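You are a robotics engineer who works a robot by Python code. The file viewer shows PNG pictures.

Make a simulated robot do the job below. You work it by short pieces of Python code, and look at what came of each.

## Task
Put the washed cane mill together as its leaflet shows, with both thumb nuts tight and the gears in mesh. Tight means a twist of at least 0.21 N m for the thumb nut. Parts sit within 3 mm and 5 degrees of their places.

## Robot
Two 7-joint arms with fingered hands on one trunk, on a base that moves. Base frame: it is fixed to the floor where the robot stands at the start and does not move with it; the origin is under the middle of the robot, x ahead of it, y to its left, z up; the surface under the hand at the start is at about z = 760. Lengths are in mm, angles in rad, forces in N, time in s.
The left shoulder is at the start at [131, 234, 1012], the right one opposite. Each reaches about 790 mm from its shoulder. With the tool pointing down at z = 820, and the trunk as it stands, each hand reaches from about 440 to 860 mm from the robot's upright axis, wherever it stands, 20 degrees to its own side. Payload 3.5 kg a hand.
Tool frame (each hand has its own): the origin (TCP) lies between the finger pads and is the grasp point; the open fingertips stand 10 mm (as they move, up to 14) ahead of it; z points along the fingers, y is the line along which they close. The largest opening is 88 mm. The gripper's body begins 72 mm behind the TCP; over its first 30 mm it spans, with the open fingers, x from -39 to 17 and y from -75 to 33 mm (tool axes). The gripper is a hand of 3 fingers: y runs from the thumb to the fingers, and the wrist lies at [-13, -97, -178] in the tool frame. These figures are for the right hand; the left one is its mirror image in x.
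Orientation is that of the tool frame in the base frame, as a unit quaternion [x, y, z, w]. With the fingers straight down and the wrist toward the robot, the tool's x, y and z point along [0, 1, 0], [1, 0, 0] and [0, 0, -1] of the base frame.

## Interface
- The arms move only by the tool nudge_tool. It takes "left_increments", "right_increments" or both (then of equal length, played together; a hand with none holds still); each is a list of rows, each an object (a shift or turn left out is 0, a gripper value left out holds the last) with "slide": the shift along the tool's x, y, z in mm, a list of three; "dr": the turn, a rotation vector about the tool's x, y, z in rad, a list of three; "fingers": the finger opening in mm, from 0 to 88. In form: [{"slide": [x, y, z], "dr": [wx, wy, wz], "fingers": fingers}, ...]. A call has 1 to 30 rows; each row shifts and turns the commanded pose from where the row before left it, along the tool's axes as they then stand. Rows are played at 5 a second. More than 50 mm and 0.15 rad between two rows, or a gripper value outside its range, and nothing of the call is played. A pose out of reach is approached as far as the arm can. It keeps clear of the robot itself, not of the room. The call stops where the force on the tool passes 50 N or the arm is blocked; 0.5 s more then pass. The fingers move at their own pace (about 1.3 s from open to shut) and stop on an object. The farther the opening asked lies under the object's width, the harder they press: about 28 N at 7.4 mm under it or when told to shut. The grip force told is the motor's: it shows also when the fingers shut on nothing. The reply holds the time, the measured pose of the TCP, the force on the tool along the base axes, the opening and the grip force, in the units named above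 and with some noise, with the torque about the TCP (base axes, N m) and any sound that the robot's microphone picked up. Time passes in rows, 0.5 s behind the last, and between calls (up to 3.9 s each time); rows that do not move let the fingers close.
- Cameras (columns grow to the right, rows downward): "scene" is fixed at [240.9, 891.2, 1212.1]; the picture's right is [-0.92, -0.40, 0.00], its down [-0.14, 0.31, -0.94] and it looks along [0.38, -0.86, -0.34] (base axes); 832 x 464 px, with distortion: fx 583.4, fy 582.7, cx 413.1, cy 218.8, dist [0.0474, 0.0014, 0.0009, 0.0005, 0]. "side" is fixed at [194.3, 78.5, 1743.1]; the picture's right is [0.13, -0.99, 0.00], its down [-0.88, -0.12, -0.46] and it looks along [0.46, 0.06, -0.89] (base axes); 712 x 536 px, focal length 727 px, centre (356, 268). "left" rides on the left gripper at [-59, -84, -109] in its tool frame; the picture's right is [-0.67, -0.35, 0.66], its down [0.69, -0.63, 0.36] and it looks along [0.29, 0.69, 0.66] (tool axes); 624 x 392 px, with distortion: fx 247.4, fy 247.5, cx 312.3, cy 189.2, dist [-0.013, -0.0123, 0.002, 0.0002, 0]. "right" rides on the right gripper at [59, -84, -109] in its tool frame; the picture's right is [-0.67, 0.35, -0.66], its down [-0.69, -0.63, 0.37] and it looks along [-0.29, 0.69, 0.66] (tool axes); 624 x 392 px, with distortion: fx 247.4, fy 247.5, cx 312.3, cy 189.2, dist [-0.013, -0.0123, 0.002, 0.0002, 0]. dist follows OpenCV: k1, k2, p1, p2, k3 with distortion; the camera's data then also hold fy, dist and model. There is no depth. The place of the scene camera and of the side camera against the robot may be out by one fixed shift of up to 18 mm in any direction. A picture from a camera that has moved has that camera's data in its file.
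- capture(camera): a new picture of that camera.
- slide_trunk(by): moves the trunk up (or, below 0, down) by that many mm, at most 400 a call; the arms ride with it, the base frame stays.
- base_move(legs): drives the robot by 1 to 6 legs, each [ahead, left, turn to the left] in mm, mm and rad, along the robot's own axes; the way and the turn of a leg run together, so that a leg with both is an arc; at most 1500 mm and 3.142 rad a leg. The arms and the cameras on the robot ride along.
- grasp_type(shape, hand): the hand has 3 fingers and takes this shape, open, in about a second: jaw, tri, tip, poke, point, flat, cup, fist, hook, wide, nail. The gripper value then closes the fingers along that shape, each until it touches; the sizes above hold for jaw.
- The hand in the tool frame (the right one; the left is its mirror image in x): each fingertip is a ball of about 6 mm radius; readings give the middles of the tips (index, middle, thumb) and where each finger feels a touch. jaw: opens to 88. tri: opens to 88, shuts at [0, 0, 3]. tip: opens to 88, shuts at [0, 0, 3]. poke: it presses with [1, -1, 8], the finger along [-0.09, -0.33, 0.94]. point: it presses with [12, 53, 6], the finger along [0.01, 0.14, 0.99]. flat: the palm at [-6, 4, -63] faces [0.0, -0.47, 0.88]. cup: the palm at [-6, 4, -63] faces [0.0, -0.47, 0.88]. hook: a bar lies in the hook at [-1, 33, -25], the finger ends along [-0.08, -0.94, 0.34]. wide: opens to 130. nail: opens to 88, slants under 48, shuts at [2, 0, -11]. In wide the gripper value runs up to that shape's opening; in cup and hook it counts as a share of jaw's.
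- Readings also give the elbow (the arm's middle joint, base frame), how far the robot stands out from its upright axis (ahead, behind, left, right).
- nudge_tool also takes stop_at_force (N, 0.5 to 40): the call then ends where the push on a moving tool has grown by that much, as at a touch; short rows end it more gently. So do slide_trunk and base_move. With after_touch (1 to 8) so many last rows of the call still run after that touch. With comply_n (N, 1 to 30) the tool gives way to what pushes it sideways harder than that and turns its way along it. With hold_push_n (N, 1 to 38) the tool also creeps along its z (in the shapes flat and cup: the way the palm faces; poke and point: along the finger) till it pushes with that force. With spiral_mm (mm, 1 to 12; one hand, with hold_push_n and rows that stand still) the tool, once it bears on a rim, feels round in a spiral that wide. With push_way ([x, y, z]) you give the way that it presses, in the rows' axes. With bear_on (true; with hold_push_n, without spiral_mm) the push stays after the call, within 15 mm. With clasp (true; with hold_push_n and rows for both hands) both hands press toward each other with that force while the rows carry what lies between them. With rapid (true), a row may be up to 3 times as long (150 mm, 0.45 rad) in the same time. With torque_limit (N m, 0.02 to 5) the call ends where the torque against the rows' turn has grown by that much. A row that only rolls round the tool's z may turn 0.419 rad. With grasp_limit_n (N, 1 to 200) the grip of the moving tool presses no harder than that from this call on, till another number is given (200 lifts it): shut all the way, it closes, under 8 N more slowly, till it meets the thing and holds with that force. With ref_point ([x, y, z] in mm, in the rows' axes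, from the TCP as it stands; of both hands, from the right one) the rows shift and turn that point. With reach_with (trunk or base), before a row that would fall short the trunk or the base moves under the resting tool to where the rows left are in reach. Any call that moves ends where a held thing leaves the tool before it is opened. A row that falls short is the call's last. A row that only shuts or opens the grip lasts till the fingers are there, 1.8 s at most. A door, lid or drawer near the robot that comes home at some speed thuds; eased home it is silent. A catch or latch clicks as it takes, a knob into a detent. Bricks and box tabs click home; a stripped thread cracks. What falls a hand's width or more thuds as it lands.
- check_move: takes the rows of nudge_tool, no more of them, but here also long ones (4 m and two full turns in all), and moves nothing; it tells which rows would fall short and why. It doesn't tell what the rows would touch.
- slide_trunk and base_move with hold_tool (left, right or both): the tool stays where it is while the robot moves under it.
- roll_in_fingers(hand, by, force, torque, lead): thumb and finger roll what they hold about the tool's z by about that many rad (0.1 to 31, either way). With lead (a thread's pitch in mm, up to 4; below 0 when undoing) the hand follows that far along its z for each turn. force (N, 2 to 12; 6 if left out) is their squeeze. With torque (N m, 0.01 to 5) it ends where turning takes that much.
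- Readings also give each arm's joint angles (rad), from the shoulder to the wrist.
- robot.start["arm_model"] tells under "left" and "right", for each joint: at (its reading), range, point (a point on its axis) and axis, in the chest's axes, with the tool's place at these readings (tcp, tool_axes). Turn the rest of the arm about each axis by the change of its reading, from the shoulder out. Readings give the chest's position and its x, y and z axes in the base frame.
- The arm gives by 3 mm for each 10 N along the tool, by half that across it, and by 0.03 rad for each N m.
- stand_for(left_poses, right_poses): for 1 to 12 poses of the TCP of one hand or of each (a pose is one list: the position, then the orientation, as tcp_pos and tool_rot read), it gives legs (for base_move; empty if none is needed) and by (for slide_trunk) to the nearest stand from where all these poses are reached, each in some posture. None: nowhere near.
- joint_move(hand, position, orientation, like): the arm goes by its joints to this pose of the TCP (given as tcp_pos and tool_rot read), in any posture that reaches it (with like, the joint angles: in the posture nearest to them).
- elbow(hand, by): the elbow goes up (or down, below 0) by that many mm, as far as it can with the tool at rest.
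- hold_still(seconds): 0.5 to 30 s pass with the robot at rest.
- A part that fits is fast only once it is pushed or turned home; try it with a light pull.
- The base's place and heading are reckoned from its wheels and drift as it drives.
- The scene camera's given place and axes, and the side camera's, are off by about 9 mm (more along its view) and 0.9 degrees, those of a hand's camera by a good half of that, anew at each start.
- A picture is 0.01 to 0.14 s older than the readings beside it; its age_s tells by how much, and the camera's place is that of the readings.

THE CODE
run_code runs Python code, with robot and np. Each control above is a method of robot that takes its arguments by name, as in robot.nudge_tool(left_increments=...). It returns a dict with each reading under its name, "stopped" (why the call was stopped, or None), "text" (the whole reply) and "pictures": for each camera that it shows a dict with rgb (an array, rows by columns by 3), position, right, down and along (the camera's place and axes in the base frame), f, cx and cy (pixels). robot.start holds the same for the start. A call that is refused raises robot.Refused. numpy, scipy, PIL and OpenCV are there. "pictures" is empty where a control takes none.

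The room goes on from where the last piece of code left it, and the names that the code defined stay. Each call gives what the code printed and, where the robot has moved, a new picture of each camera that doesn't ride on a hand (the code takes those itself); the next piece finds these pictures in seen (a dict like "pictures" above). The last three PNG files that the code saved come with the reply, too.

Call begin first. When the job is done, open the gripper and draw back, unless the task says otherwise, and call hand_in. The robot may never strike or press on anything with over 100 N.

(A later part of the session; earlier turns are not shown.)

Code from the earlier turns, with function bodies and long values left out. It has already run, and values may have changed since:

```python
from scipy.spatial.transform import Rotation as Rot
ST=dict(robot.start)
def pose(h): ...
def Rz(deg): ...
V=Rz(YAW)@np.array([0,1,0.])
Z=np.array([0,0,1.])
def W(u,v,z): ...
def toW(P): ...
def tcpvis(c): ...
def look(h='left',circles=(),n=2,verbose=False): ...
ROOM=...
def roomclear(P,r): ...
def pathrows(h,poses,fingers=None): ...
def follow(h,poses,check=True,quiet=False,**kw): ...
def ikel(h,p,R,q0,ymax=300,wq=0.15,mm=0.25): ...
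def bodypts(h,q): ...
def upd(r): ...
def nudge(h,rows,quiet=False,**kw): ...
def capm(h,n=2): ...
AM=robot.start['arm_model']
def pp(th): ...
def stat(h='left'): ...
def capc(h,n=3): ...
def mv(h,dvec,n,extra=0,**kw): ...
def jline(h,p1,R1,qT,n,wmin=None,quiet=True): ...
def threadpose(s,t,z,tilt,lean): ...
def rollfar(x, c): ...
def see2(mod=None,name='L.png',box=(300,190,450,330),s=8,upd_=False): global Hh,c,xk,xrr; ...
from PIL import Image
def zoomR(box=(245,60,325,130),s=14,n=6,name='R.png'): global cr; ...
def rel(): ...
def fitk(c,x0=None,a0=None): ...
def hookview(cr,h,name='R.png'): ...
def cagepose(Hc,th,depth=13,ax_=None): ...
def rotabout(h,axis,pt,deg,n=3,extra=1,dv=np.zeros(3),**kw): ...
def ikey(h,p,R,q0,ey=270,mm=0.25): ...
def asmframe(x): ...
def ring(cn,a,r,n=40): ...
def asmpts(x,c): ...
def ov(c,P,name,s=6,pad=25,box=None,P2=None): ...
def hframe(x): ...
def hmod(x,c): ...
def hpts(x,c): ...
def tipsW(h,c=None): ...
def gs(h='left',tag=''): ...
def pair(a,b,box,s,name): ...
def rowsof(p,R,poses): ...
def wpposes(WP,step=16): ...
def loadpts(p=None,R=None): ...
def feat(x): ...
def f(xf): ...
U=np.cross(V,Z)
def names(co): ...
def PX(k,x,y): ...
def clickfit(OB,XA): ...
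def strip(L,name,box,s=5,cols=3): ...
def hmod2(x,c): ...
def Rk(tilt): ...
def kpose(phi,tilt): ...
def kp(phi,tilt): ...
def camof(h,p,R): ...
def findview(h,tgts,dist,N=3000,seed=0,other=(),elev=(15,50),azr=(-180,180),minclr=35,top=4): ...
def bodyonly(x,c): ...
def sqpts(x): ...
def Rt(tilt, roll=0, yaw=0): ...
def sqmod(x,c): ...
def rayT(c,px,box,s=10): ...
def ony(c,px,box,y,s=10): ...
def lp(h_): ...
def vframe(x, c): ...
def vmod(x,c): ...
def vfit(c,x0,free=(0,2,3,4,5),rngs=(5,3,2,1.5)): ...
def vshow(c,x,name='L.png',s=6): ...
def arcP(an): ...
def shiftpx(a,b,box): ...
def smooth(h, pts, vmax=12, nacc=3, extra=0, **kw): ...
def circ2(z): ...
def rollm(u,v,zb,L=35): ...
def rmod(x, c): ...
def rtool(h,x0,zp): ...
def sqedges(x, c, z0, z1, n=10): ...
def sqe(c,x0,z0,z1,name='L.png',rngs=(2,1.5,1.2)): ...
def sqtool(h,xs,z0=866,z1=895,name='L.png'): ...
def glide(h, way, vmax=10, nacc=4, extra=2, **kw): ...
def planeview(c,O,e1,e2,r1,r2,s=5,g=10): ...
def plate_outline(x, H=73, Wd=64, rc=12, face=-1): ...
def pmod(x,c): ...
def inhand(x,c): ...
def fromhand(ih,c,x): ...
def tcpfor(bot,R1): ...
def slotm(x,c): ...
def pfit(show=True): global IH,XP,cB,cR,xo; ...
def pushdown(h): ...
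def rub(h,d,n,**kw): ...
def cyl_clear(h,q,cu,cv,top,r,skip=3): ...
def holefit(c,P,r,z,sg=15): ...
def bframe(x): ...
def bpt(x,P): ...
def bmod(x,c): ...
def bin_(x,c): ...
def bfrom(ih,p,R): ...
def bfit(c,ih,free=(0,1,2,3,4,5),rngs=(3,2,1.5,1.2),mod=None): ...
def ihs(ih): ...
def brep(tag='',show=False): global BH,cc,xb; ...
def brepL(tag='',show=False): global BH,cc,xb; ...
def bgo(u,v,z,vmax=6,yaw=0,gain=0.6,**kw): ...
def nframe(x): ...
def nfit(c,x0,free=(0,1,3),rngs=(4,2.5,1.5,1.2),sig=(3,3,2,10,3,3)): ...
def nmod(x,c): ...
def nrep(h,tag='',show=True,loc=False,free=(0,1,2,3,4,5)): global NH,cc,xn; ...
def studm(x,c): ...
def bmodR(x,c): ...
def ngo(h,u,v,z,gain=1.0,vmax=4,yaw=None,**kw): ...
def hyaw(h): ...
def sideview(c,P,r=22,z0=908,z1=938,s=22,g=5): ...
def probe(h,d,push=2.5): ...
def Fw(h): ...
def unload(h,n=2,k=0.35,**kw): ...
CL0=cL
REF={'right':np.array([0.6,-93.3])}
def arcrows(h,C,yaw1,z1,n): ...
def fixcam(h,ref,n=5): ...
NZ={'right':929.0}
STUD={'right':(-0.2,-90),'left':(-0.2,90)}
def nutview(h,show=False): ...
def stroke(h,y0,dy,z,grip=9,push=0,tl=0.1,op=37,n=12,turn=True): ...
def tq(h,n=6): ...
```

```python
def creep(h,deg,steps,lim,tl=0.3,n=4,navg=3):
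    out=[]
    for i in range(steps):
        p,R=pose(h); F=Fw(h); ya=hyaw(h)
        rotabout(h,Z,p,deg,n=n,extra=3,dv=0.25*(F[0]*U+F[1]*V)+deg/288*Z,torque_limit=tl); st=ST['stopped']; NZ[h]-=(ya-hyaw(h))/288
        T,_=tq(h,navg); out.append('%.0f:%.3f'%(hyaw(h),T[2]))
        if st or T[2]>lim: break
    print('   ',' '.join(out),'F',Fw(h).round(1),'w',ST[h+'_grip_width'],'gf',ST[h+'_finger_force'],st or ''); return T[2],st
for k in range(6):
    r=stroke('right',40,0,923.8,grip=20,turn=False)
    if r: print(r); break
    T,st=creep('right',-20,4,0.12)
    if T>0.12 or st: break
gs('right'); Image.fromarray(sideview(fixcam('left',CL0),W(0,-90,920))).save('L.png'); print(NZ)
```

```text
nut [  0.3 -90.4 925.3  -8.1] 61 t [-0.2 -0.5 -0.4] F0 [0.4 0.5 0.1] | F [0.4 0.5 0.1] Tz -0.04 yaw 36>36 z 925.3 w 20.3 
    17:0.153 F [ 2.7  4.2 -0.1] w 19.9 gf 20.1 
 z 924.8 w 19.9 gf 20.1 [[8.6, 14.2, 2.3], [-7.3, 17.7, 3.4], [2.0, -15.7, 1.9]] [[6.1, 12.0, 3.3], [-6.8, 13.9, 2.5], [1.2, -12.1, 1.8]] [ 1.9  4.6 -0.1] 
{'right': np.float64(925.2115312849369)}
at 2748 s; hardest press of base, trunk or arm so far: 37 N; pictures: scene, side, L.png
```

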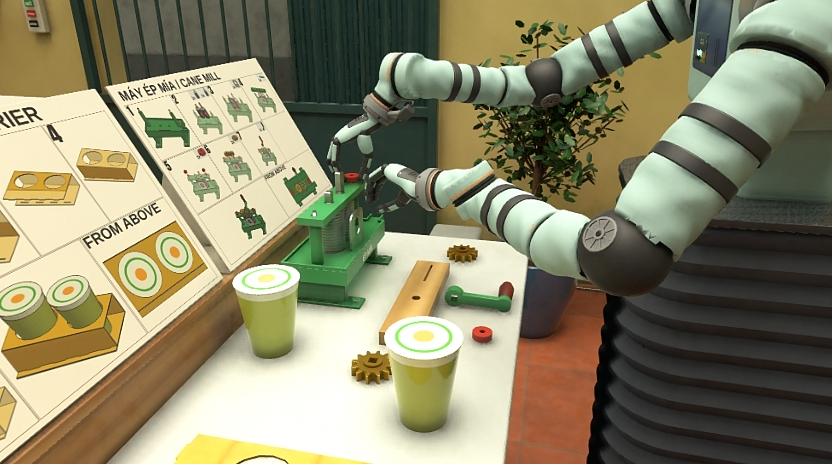

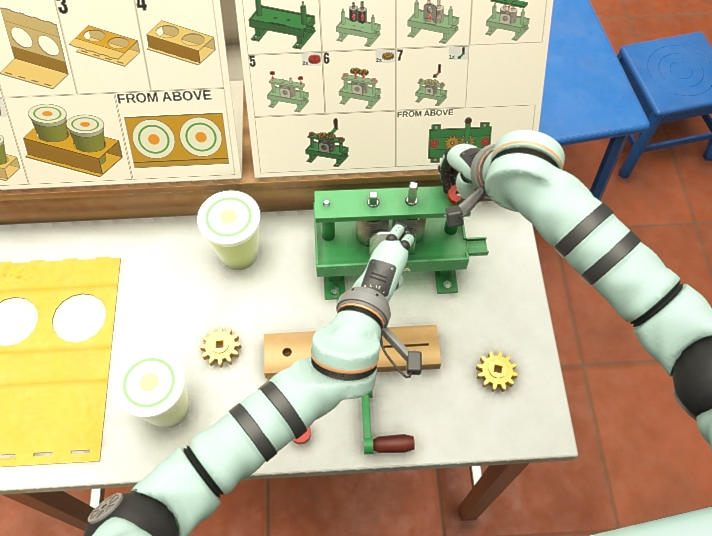

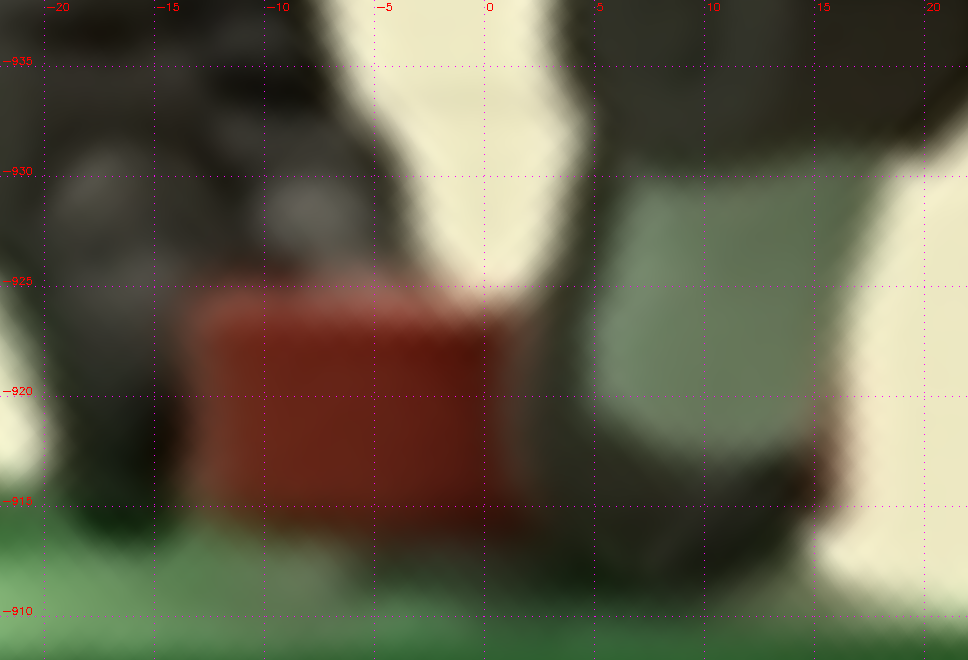

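```python
def nutang(h,a0):
    c=look(h,n=3); x,n=nfit(c,[*STUD[h],NZ[h],a0,0,0],free=(0,1,3),rngs=(2.5,1.5,1.0)); return x[3]
def tighten(h,a,goal=0.28,step=3,N=14):
    for i in range(N):
        p,R=pose(h); F=Fw(h)
        rotabout(h,Z,p,-step,n=2,extra=3,dv=0.2*(F[0]*U+F[1]*V)); st=ST['stopped']
        T,_=tq(h,5); a=nutang(h,a); print('yaw %.1f Tz %.3f nut %.1f'%(hyaw(h),T[2],a),'F',Fw(h).round(1),'gf',ST[h+'_finger_force'],ST[h+'_fingertips'],st or '',ST.get('heard') if 'heard' in ST['text'] else '')
        if st or T[2]>goal or ST[h+'_grip_width']<12: break
    return a
an=nutang('right',-18); print('nut',an)
nudge('right',[{'fingers':0},{},{},{}],quiet=True,grasp_limit_n=28); gs('right'); print(tq('right',5)); an=nutang('right',an); print('nut',an)
an=tighten('right',an,goal=0.27,N=8)
```

```text
nut -17.596359938847556
 z 923.9 w 18.8 gf 27.4 [[7.0, 14.4, 3.0], [-9.8, 16.2, 3.2], [1.7, -15.5, 2.3]] [[5.6, 12.2, 3.5], [-8.7, 14.2, 2.7], [1.0, -12.2, 1.3]] [ 0.8  5.4 -0.1] 
(array([ 0.03, -0.03,  0.15]), array([0.02, 0.02, 0.02]))
nut -14.698606412435105
yaw 13.5 Tz 0.098 nut -13.7 F [-1.5  6.5  0. ] gf 28.4 [[7.0, 14.4, 3.0], [-9.5, 16.6, 3.2], [-1.2, -15.3, 1.4]]  
yaw 10.3 Tz 0.096 nut -22.0 F [ 2.4  3.1 -0. ] gf 27.8 [[7.3, 13.4, 3.2], [-9.1, 17.8, 3.8], [0.9, -16.6, 1.8]]  
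yaw 7.2 Tz 0.046 nut -21.1 F [ 2.9  2.2 -0.1] gf 28.1 [[7.3, 13.4, 3.2], [-3.8, 16.7, 2.3], [1.4, -15.9, 1.9]]  
yaw 4.3 Tz 0.132 nut -25.8 F [ 2.3  0.1 -0.2] gf 27.8 [[5.3, 14.1, 3.1], [-11.3, 16.0, 3.3], [4.8, -14.2, 2.2]]  
yaw 0.8 Tz -0.134 nut -32.4 F [ 0.2  4.1 -0.1] gf 28.0 [[7.1, 13.2, 0.9], [-5.4, 17.3, 3.0], [0.0, -16.0, 2.2]]  
yaw -2.0 Tz -0.018 nut -31.5 F [2.3 0.9 0.1] gf 27.8 [[6.9, 12.0, 3.1], [-2.9, 16.2, 3.4], [0.2, -16.3, 1.4]]  
yaw -4.7 Tz 0.080 nut -37.1 F [-1.9  1.1  0.2] gf 28.0 [[8.4, 11.4, 2.4], [-9.8, 17.0, 2.6], [1.7, -16.3, 2.9]]  
yaw -7.6 Tz 0.158 nut -35.4 F [-2.4  1.4 -0.4] gf 27.7 [[8.4, 11.4, 2.4], [-9.8, 17.0, 2.6], [0.1, -16.0, 1.9]]
at 2781 s; hardest press of base, trunk or arm so far: 37 N; pictures: scene, side
```

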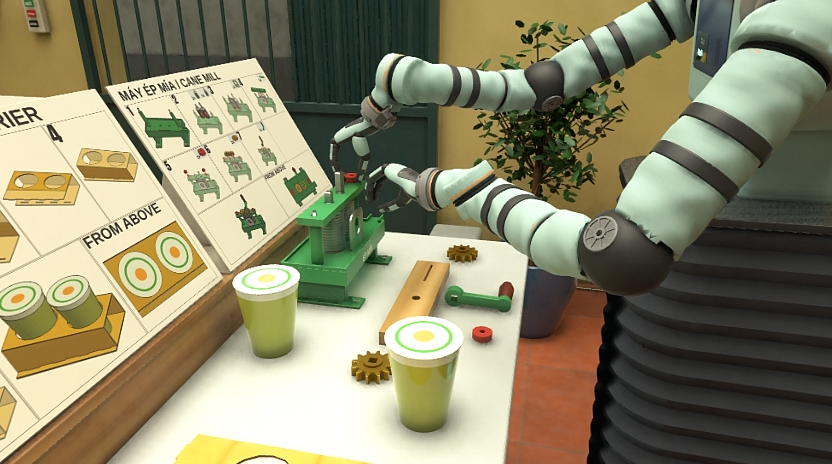

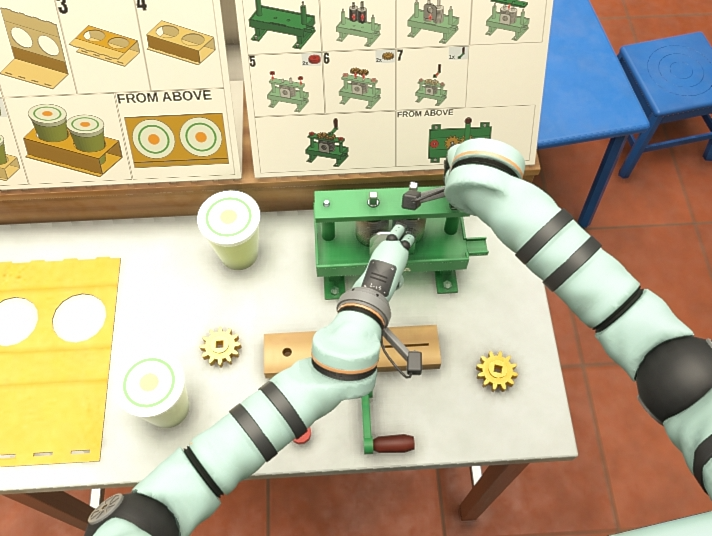

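```python
def tighten(h,a,goal=0.28,step=3,N=14,navg=4):
    for i in range(N):
        p,R=pose(h); F=Fw(h)
        rotabout(h,Z,p,-step,n=2,extra=2,dv=0.2*(F[0]*U+F[1]*V)); st=ST['stopped']
        T,S=tq(h,navg); a=nutang(h,a-step/2); print('yaw %.1f Tz %.3f+-%.2f nut %.1f'%(hyaw(h),T[2],S[2],a),'F',Fw(h).round(1),'gf',ST[h+'_finger_force'],ST[h+'_fingertips'],st or '')
        if st or T[2]>goal or ST[h+'_grip_width']<12: break
    return a
nudge('right',[{'fingers':0},{},{}],quiet=True,grasp_limit_n=23)
an=tighten('right',an,goal=0.27,step=5,N=7)
```

```text
yaw -12.5 Tz 0.172+-0.01 nut -34.5 F [ 1.8  2.1 -0. ] gf 22.5 [[6.9, 11.7, 2.2], [-8.5, 18.1, 2.9], [-1.0, -16.2, 1.9]] 
yaw -17.9 Tz 0.115+-0.08 nut -43.0 F [17.   2.8  0.2] gf 23.5 [[7.7, 6.8, 2.0], [-8.4, 13.9, 4.0], [9.3, 4.4, -2.9]]
at 2788 s; hardest press of base, trunk or arm so far: 37 N; pictures: scene, side
```

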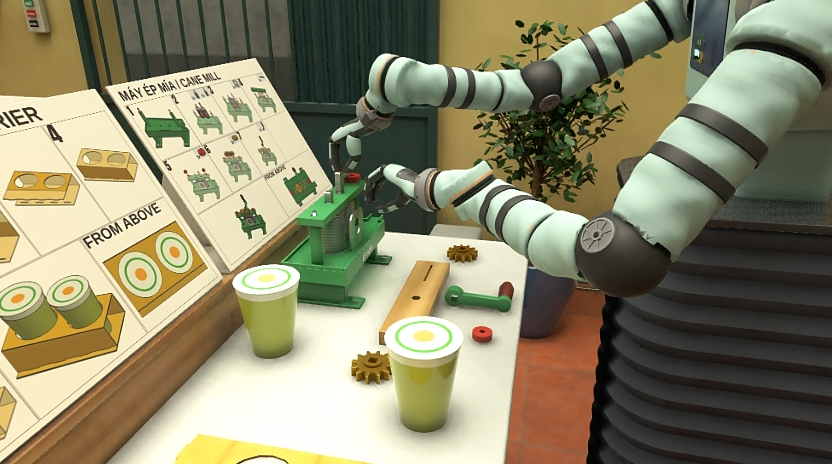

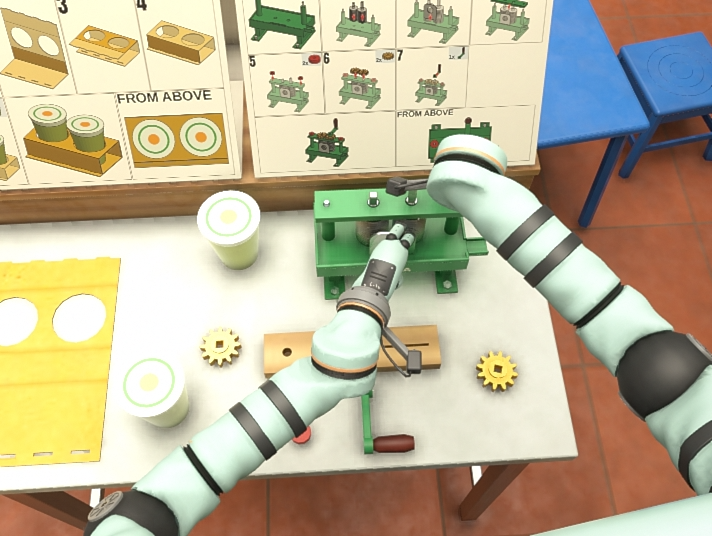

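```python
nudge('right',[{'fingers':14},{},{'fingers':40},{},{}],quiet=True); gs('right')
nudge('right',arcrows('right',REF['right'],40,926,10)+[{},{}],quiet=True); gs('right')
x,t,n=nutview('right',show=True); print(x.round(1),t.round(1),n)
Image.fromarray(sideview(fixcam('left',CL0,10),W(0,-90,920))).save('L.png')
```

```text
z 925.2 w 40.6 gf 0.0 [[7.4, 25.9, 4.5], [-6.7, 25.6, 2.6], [-0.4, -26.7, 1.8]] None [4.9 2.9 1.1] 
 z 925.4 w 40.6 gf 0.1 [[7.4, 25.9, 4.5], [-6.7, 25.6, 2.6], [-0.4, -26.7, 1.8]] None [-0.2  0.6  0.2] 
[  0.8 -90.1 925.2  -9.1   0.    0. ] [-0.7  3.7  0.9] 61
at 2793 s; hardest press of base, trunk or arm so far: 37 N; pictures: scene, side, R.png, L.png
```

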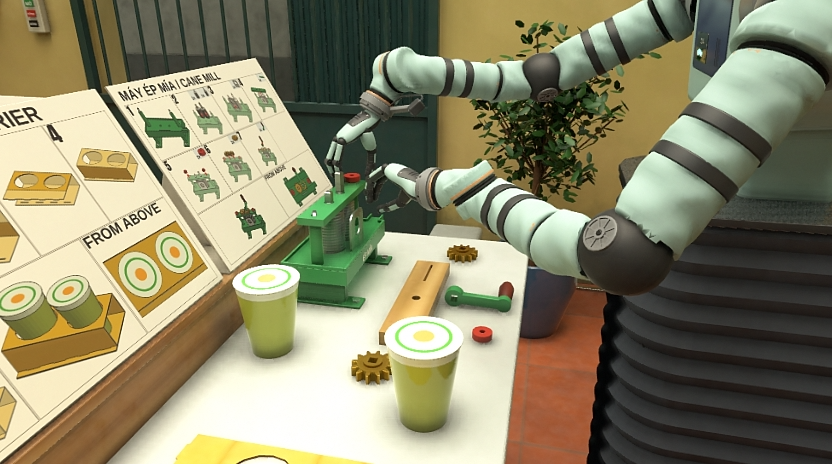

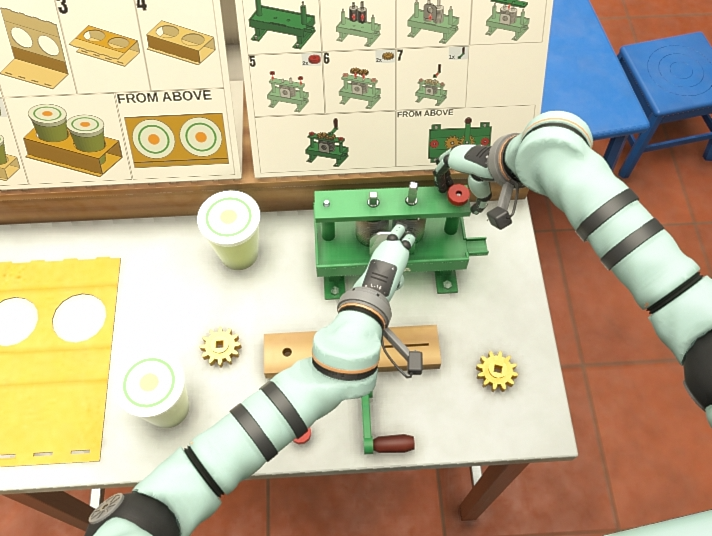

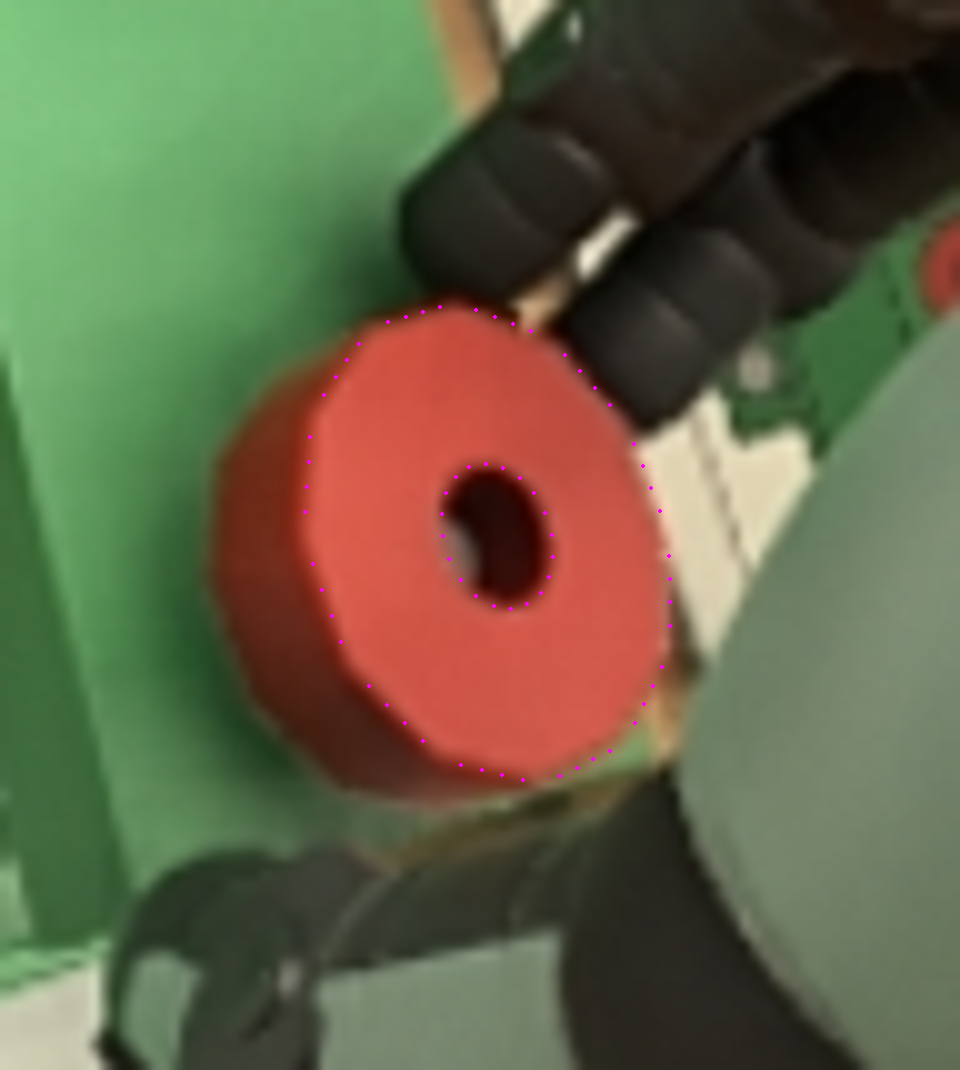

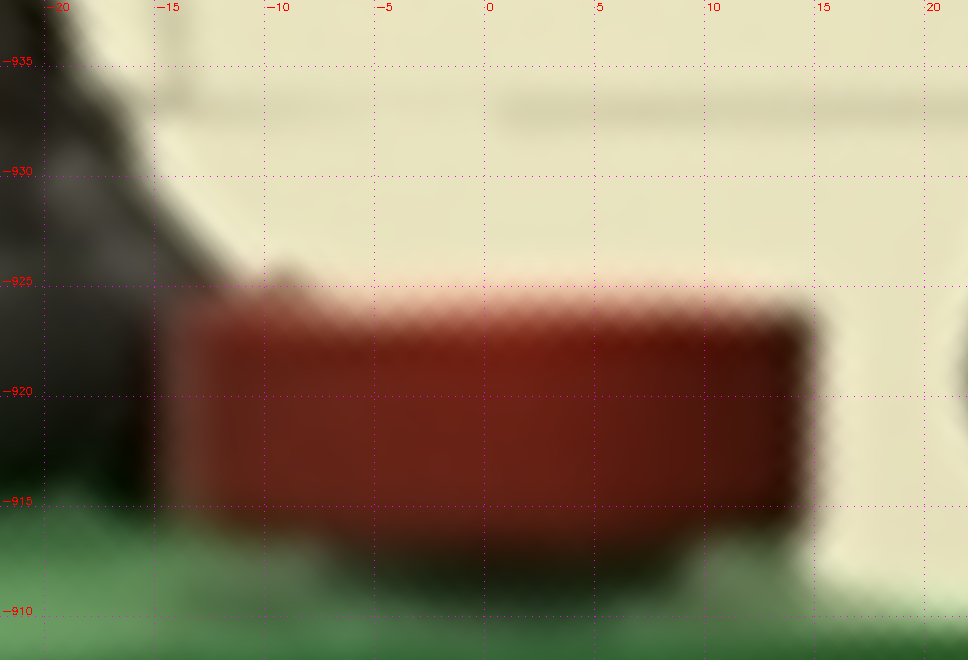

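```python
def regrip(h,yaw,grip,zt=-2.0,phase=15):
    # zt: wanted height of the nut's top in the tool frame
    x,t,nn=nutview(h); da=((x[3]+phase-yaw+15)%30)-15+yaw-hyaw(h); p,R=pose(h)
    rotabout(h,Z,p,da,n=max(2,int(abs(da)/7)+1),extra=2,dv=R@np.array([t[0],t[1]+0.3,0]))
    for k in range(4):
        x,t,nn=nutview(h); e=t-[0,-0.3,zt]
        if np.abs(e).max()<0.6 or Fw(h)[2]>2: break
        nudge(h,[{'slide':[float(v) for v in 0.4*e]}]*2+[{},{}],quiet=True)
    print('nut',x[:4].round(1),'t',t.round(1),'yaw %.0f'%hyaw(h),'F',Fw(h).round(1),'T0',tq(h,4)[0])
    nudge(h,[{'fingers':0},{},{},{}],quiet=True,grasp_limit_n=grip); gs(h); return x[3]
an=regrip('right',35,20)
an=tighten('right',an,goal=0.27,step=4,N=10)
```

```text
nut [  0.7 -90.  925.2  20.6] t [ 0.8  0.2 -2. ] yaw 37 F [-0.2  0.7  2.5] T0 [ 0.07 -0.04  0.02]
 z 922.6 w 19.8 gf 20.1 [[8.0, 14.5, 3.2], [-6.6, 16.8, 1.7], [-0.2, -16.4, 1.7]] [[6.2, 13.4, 5.3], [-6.8, 13.5, 2.1], [0.0, -14.9, 2.4]] [0.8 1.3 3.5] 
yaw 32.7 Tz 0.098+-0.01 nut 19.3 F [-1.2  2.7  3.8] gf 19.8 [[8.4, 14.2, 3.3], [-6.6, 16.8, 1.7], [-0.5, -18.1, 1.8]] 
yaw 28.8 Tz 0.205+-0.03 nut 18.9 F [-0.9  1.6  1.7] gf 19.6 [[8.4, 14.2, 3.3], [-7.0, 16.5, 3.2], [-0.5, -18.1, 1.8]] 
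yaw 24.9 Tz 0.288+-0.01 nut 16.1 F [1.7 3.4 1.8] gf 20.0 [[7.9, 12.7, 3.3], [-7.5, 17.5, 2.9], [0.2, -17.8, 2.5]]
at 2809 s; hardest press of base, trunk or arm so far: 37 N; pictures: scene, side
```

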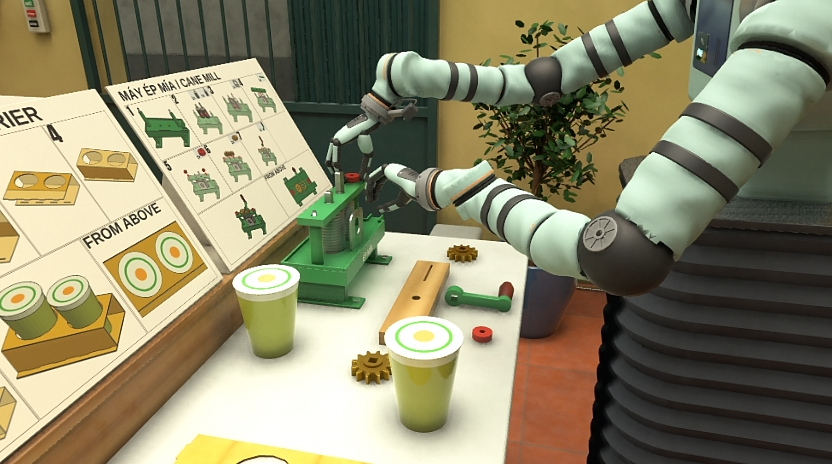

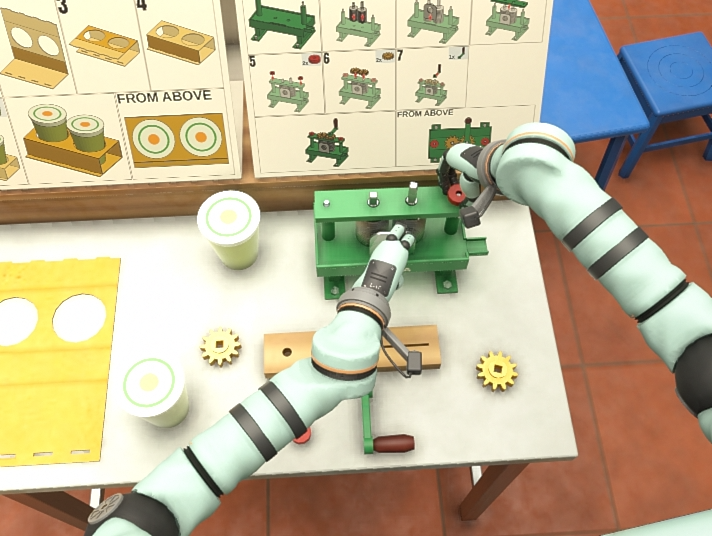

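```python
mv('right',0.5*Z,1,extra=2)
an=tighten('right',an,goal=0.32,step=2.5,N=4,navg=6)
print(ST['text'][-300:])
```

```text
yaw 22.2 Tz 0.255+-0.01 nut 15.2 F [-0.4  0.6  2. ] gf 19.7 [[7.9, 12.7, 3.3], [-7.5, 17.5, 2.9], [0.2, -17.8, 2.5]] 
yaw 19.9 Tz 0.238+-0.01 nut 14.7 F [2.5 1.2 1.9] gf 19.9 [[6.3, 12.6, 3.1], [-7.2, 17.6, 2.9], [-1.1, -17.9, 2.7]] 
yaw 17.3 Tz 0.258+-0.02 nut 14.6 F [0.4 0.5 1.9] gf 19.6 [[6.3, 12.6, 3.1], [-6.6, 16.5, 2.8], [-1.1, -17.9, 2.7]] 
yaw 15.0 Tz 0.287+-0.02 nut 12.5 F [-0.5  1.4  1.7] gf 20.0 [[8.1, 13.1, 2.8], [-5.3, 16.9, 2.6], [0.0, -18.4, 2.3]] 
): [-304.0, 150.0]
robot x, y, heading: [243.7, -124.5, 0.227]
stands out: [682.0, 253.0, 398.0, 335.0]
chest position: [238.2, -123.3, 1229.5]
chest axes: [[0.9723, 0.2249, -0.064], [-0.2254, 0.9743, -0.0005], [0.0622, 0.0149, 0.998]]
hardest press of base, trunk or arm so far: 37 N
stops so far: 6
at 2825 s; hardest press of base, trunk or arm so far: 37 N; pictures: scene, side
```

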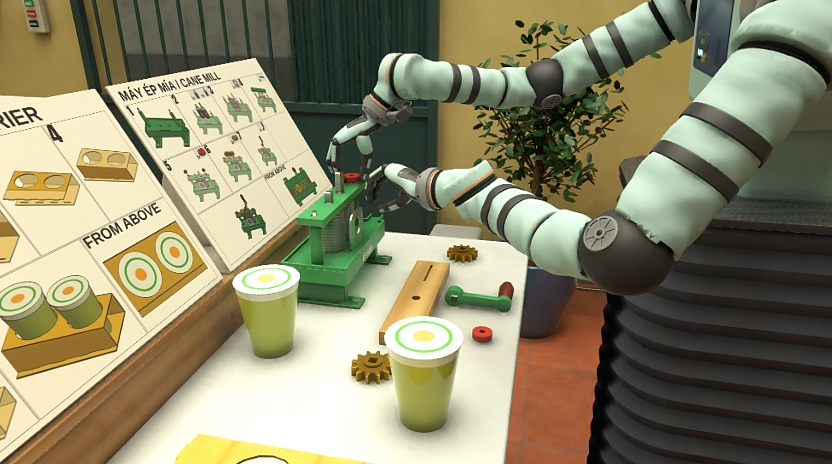

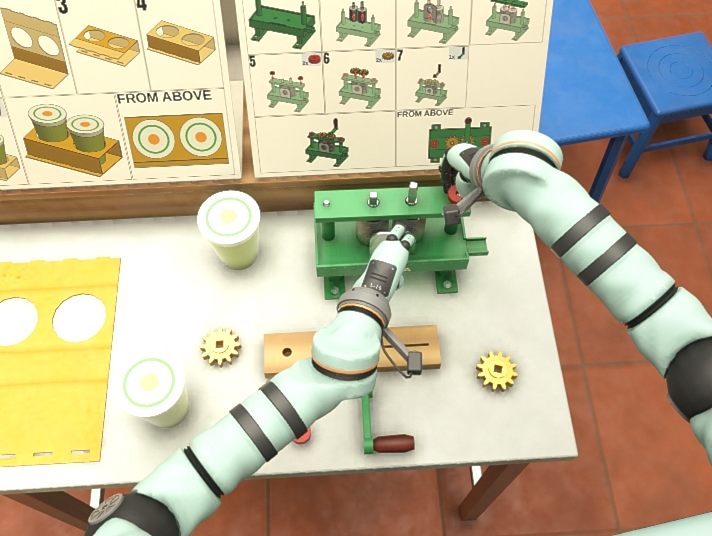

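```python
nudge('right',[{'fingers':38},{},{}],quiet=True); print('zero',tq('right',6))
an=regrip('right',30,22,zt=-1.5)
an=tighten('right',an,goal=0.33,step=3.5,N=7,navg=4)
```

```text
zero (array([ 0.  , -0.01,  0.01]), array([0.03, 0.01, 0.01]))
nut [  0.  -89.9 925.2  10. ] t [ 0.5 -0.5 -1.3] yaw 19 F [-0.4  0.2 -0.3] T0 [0.01 0.01 0.  ]
 z 923.2 w 22.0 gf 21.9 [[6.5, 15.9, 2.7], [-7.1, 18.3, 2.9], [-0.6, -16.9, 2.5]] [[4.7, 13.7, 2.8], [-8.6, 15.0, 2.0], [0.1, -13.6, 1.9]] [ 0.2  0.8 -0. ] 
yaw 15.6 Tz 0.125+-0.03 nut 8.5 F [-1.6  0.3  0.1] gf 22.1 [[6.5, 15.9, 2.7], [-7.1, 18.3, 2.9], [-1.1, -17.6, 2.0]] 
yaw 12.4 Tz 0.210+-0.02 nut 10.6 F [-0.1  1.3 -0.3] gf 21.8 [[8.1, 16.3, 3.1], [-8.4, 18.1, 2.6], [0.7, -17.2, 2.5]] 
yaw 9.0 Tz 0.262+-0.02 nut 10.7 F [ 0.3 -2.6  0.2] gf 21.8 [[7.8, 16.2, 3.0], [-8.4, 18.1, 2.6], [0.1, -17.2, 2.1]] 
yaw 5.2 Tz 0.260+-0.03 nut 7.7 F [ 1.7 -2.7  0. ] gf 22.1 [[6.7, 16.9, 2.9], [-7.2, 17.1, 3.4], [0.1, -17.2, 2.1]] 
yaw 1.8 Tz 0.262+-0.01 nut 6.7 F [ 0.1 -2.7 -0.1] gf 21.4 [[6.7, 16.9, 2.9], [-7.9, 15.6, 3.0], [0.1, -17.2, 2.1]] 
yaw -1.7 Tz 0.290+-0.03 nut 7.9 F [ 1.7 -0.8  0.2] gf 22.5 [[6.7, 16.9, 2.9], [-7.3, 16.0, 3.2], [0.1, -17.2, 2.1]] 
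yaw -5.0 Tz 0.270+-0.06 nut 6.7 F [-1.4 -2.1 -0.2] gf 22.5 [[8.3, 16.6, 2.9], [-7.7, 17.1, 2.2], [-0.4, -17.3, 1.8]]
at 2857 s; hardest press of base, trunk or arm so far: 37 N; pictures: scene, side
```

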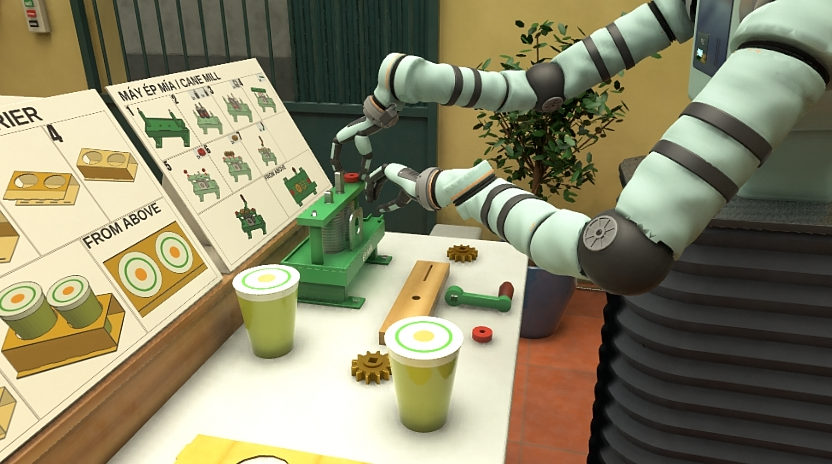

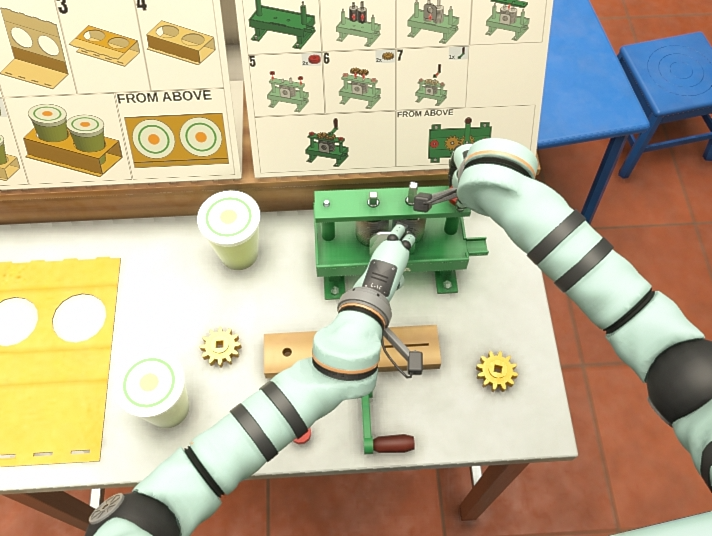

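```python
nudge('right',[{'fingers':40},{},{}],quiet=True); gs('right')
x,t,n=nutview('right'); print('right nut',x.round(1)); ANR=x[3]
mv('right',30*Z,2,extra=1,stop_at_force=4); gs('right')
ROOM['nutR']=((-15,-105,912),(15,-75,926))
q=np.array(ST['left_joint angles'])
for yaw in (-30,-15,0,15):
    for z in (770,830):
        q_,e,el=ikel('left',W(-272,142,z),Rt(0,0,yaw),q,ymax=450); lo,hi=np.array(AM['left']['range']).T
        print(yaw,z,e,q_.round(2),el,'margin %.2f'%np.minimum(q_-lo,hi-q_).min(),min(roomclear(P,r) for P,r in bodypts('left',q_)[3:]))
print(robot.check_move(left_increments=pathrows('left',[(W(-150,60,915),Rt(25,0,-15)),(W(-272,142,850),Rt(0,0,-15)),(W(-272,142,770),Rt(0,0,-15))]))['text'][:400])
```

```text
z 922.6 w 40.3 gf 0.0 [[6.9, 24.9, 3.0], [-7.6, 25.7, 3.6], [-0.5, -27.2, 2.8]] None [-0.2 -0.5 -0.2] 
right nut [ -0.2 -90.1 925.2   6.4   0.    0. ]
 z 954.2 w 40.2 gf 0.1 [[6.9, 24.9, 3.0], [-6.6, 26.2, 3.9], [-0.5, -27.2, 2.8]] None [-0.2 -0.5 -0.2] 
-30 770 0.0 [ 0.26  0.85 -0.89  1.97  0.58 -0.97  0.86] [ 109.  450. 1019.] margin 0.55 (np.float64(24.999983358041163), 'table')
-30 830 0.0 [ 0.2   0.83 -0.69  2.14  0.76 -1.22  0.81] [  96.  450. 1015.] margin 0.37 (np.float64(82.92239942379209), 'crankT')
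-15 770 0.0 [ 0.34  0.85 -1.03  2.    0.42 -1.16  1.37] [ 128.  448. 1024.] margin 0.51 (np.float64(24.999982654947985), 'table')
-15 830 0.0 [ 0.27  0.84 -0.82  2.18  0.61 -1.38  1.27] [ 112.  450. 1020.] margin 0.34 (np.float64(84.9999848427243), 'table')
0 770 0.0 [ 0.25  0.73 -0.93  2.    0.38 -1.42  1.59] [108. 423. 995.] margin 0.51 (np.float64(24.99979436933745), 'table')
0 830 0.0 [ 0.24  0.73 -0.8   2.18  0.55 -1.64  1.56] [105. 425. 996.] margin 0.33 (np.float64(84.99994556831405), 'table')
15 770 0.0 [ 0.18  0.58 -0.84  1.98  0.35 -1.66  1.78] [ 90. 388. 967.] margin 0.54 (np.float64(24.99977710446035), 'table')
15 830 0.0 [ 0.14  0.52 -0.69  2.15  0.48 -1.89  1.7 ] [ 80. 376. 959.] margin 0.36 (np.float64(84.99990751483006), 'table')
every row is in reach
left fingertips at the last pose, as now bent (base frame): [[568.0, 120.0, 768.0], [568.0, 134.0, 767.0], [545.0, 128.0, 769.0]]
at 2860 s; hardest press of base, trunk or arm so far: 37 N; pictures: scene, side
```

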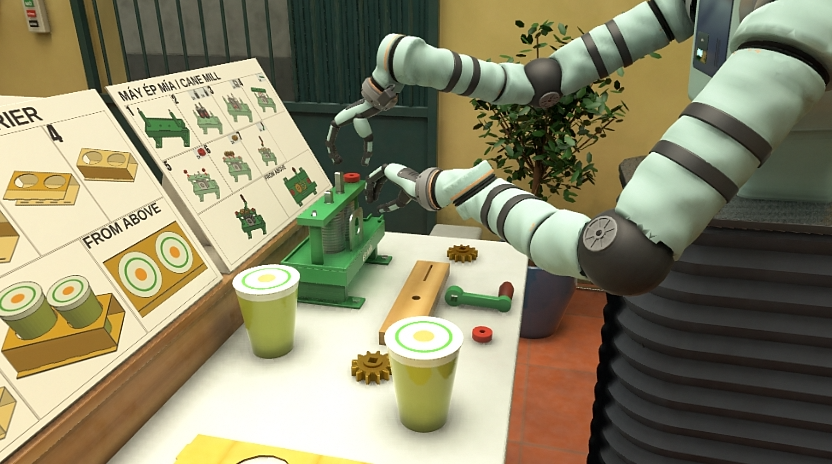

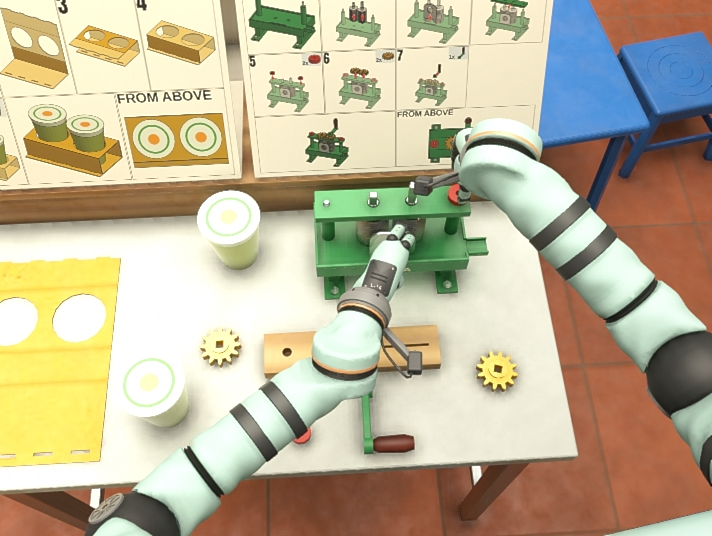

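```python
p,R=pose('right'); glide('right',[(W(-50,-130,960),R),(W(-90,-170,930),Rt(0,0,5))],vmax=15); stat('right')
follow('left',[(W(-150,60,915),Rt(25,0,-15)),(W(-265,140,860),Rt(0,0,-15)),(W(-272,142,805),Rt(0,0,-15))],quiet=True); nudge('left',[{'fingers':40},{},{}],quiet=True); stat('left')
cc=capc('left',3); best=max((nfit(cc,[-272+du,142+dv,772.5,a,0,0],rngs=(5,3,2,1.2)) for a in(0,10,20) for du in(-2,2) for dv in(-2,2)),key=lambda t:t[1]); xn,n=best; print(xn.round(1),n)
ov(cc,np.vstack([m[0] for m in nmod(xn,cc)]),'L.png',10,pad=30,P2=tipsW('left',cc))
```

```text
right B [ 543.7 -139.5  930.3] q [ 0.66  0.46 -0.49  1.73  0.88 -1.74  1.16] elb [ 235. -332. 1019.] clr (np.float64(65.66920290589344), 'bridge') w 40.2 
left B [361.5 175.7 807. ] q [ 0.24  0.83 -0.84  2.13  0.53 -1.3   1.25] elb [ 105.  445. 1014.] clr (np.float64(29.300347633419733), 'table') w 38.4 
[-273.6  140.2  772.5   18.7    0.     0. ] 68
at 2867 s; hardest press of base, trunk or arm so far: 37 N; pictures: scene, side, L.png
```

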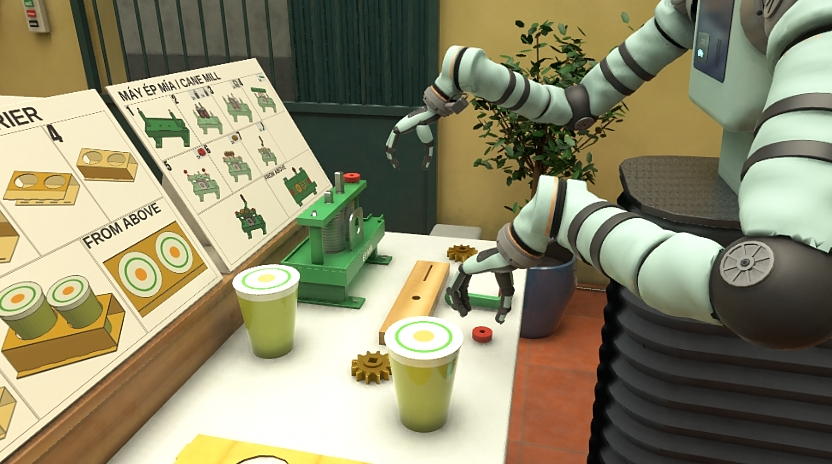

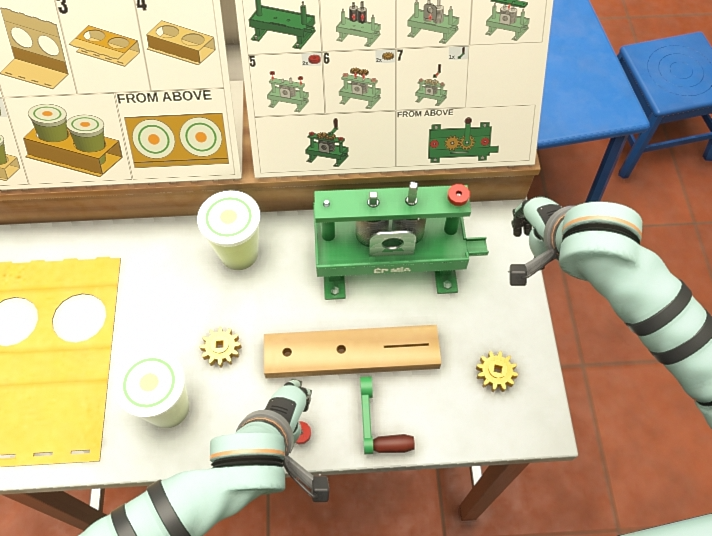

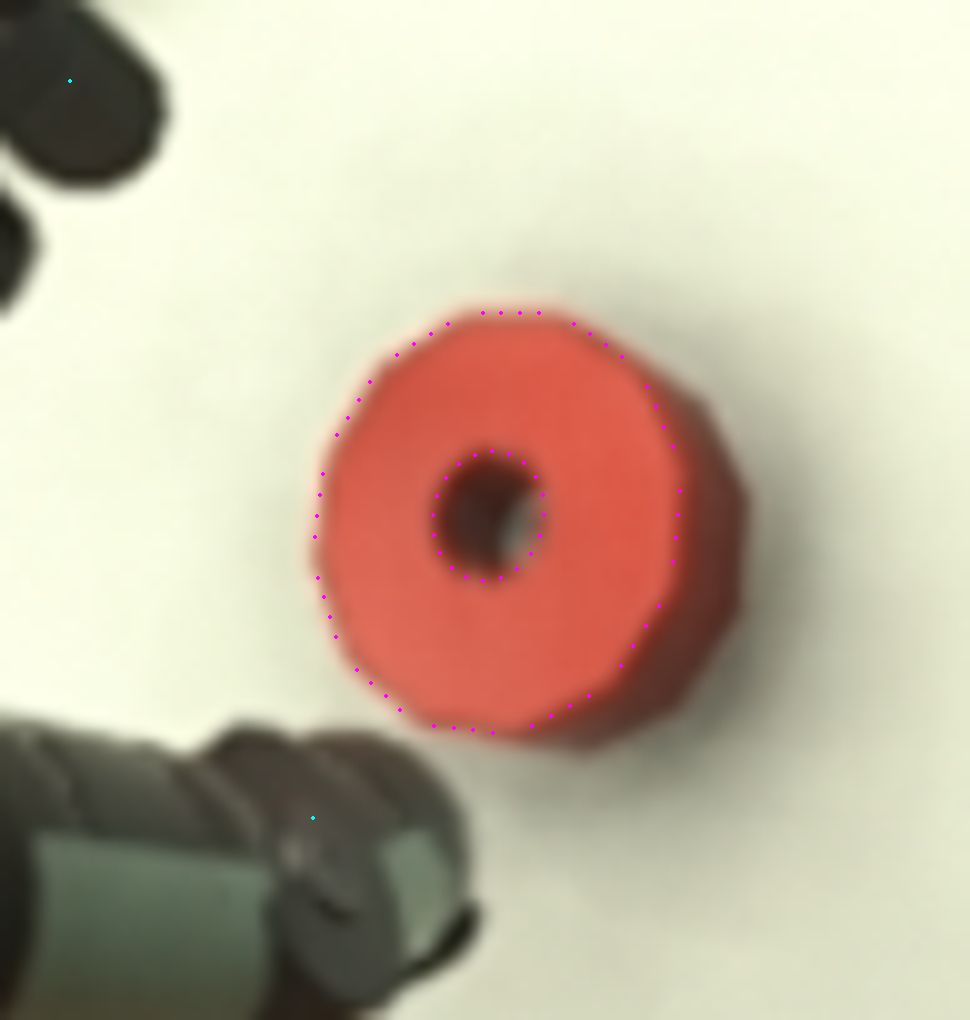

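```python
RN=Rt(0,0,xn[3]-45); d=pose('left')[0]-tcpvis(cc)[0]; d[2]=0; xn[2]=773
glide('left',[(W(xn[0],xn[1],785)+d,RN)],vmax=6); gs('left')
for k in range(2):
    cc=capc('left',3); xn,n=nfit(cc,xn); p,R=tcpvis(cc); t=R.T@(W(xn[0],xn[1],p[2]-3)-p); print(xn.round(1),n,'in tool',t.round(1))
    nudge('left',[{'slide':[float(t[0]+0.2),float(t[1]+0.7),2.7]},{'slide':[0,0,2.7]},{},{}],quiet=True)
for k in range(8):
    gs('left',str(k))
    if ST['stopped'] or ST['left_mean force'][2]>0.9: break
    mv('left',-1.3*Z,2,extra=2)
cc=capc('left',3); xn,n=nfit(cc,xn); p,R=tcpvis(cc); t=R.T@(W(*xn[:3])-p); print(xn.round(1),n,'in tool',t.round(1))
if np.abs(t[:2]).max()<2.5 and not ST['stopped']:
    mv('left',1.3*Z,2,extra=2)
    nudge('left',[{'fingers':0},{},{},{},{}],quiet=True,grasp_limit_n=9); gs('left','9')
    cc=capc('left',3); xn,n=nfit(cc,xn); NH=bin_(xn,cc); print(xn.round(1),n,ihs(NH))
    mv('left',20*Z,5,extra=2); gs('left','lift'); nrep('left',free=(0,1,3,4,5))
```

```text
z 784.2 w 38.3 gf 0.0 [[-7.1, 26.2, 3.0], [6.9, 25.9, 4.6], [0.1, -26.7, 0.5]] None [ 0.2 -0.4 -0.4] 
[-274.1  140.   773.    20.2    0.     0. ] 63 in tool [-1.3 -1.2  3. ]
[-276.2  140.5  773.    20.3    0.     0. ] 66 in tool [ 0.7 -1.4  3. ]
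0 z 772.3 w 38.3 gf 0.0 [[-7.1, 26.2, 3.0], [6.9, 25.9, 4.6], [0.1, -26.7, 0.5]] None [-0.3  0.1 -0.2] 
1 z 771.0 w 38.3 gf 0.0 [[-7.1, 26.2, 3.0], [6.9, 25.9, 4.6], [0.1, -26.7, 0.5]] None [ 0.2  0.2 -0.2] 
2 z 771.0 w 38.3 gf 0.0 [[-7.1, 26.2, 3.0], [6.9, 25.9, 4.6], [0.1, -26.7, 0.5]] None [-0.1  0.2  0.2] 
3 z 770.7 w 40.1 gf 0.1 [[-7.1, 26.2, 3.0], [8.7, 26.3, 2.7], [0.1, -26.7, 0.5]] [[-9.5, 26.8, 10.5], [10.0, 25.1, 9.4], None] [-0.1 -0.4  2.9] 
[-274.5  139.3  773.    18.1    0.     0. ] 64 in tool [ 0.2 -0.3 -2.4]
9 z 770.9 w 22.2 gf 7.8 [[-7.4, 15.4, 4.2], [8.6, 16.7, 3.0], [-0.6, -18.9, 1.8]] [[-6.9, 11.6, 3.4], [4.2, 12.0, 3.3], [-1.6, -15.3, 1.9]] [ 0.  -0.   0.2] 
[-274.6  140.1  773.    15.1    0.     0. ] 55 [-0.4 -1.7 -1.5 41.2 -0.2 -0.1]
lift z 790.5 w 22.2 gf 9.3 [[-7.7, 15.7, 2.7], [8.6, 16.7, 3.0], [-0.6, -18.9, 1.8]] [[-7.1, 12.8, 2.1], [5.3, 11.9, 2.4], [0.3, -14.3, 2.4]] [-0.1  0.  -0.3] 
 t 2878 [-274.7  140.   791.4   16.9   -1.2    2.7] 58 in hand [-0.6 -1.5 -1.5 43.  -1.4  2.5] F [-0.1, 0.01, -0.31]
at 2878 s; hardest press of base, trunk or arm so far: 37 N; pictures: scene, side, L.png
```

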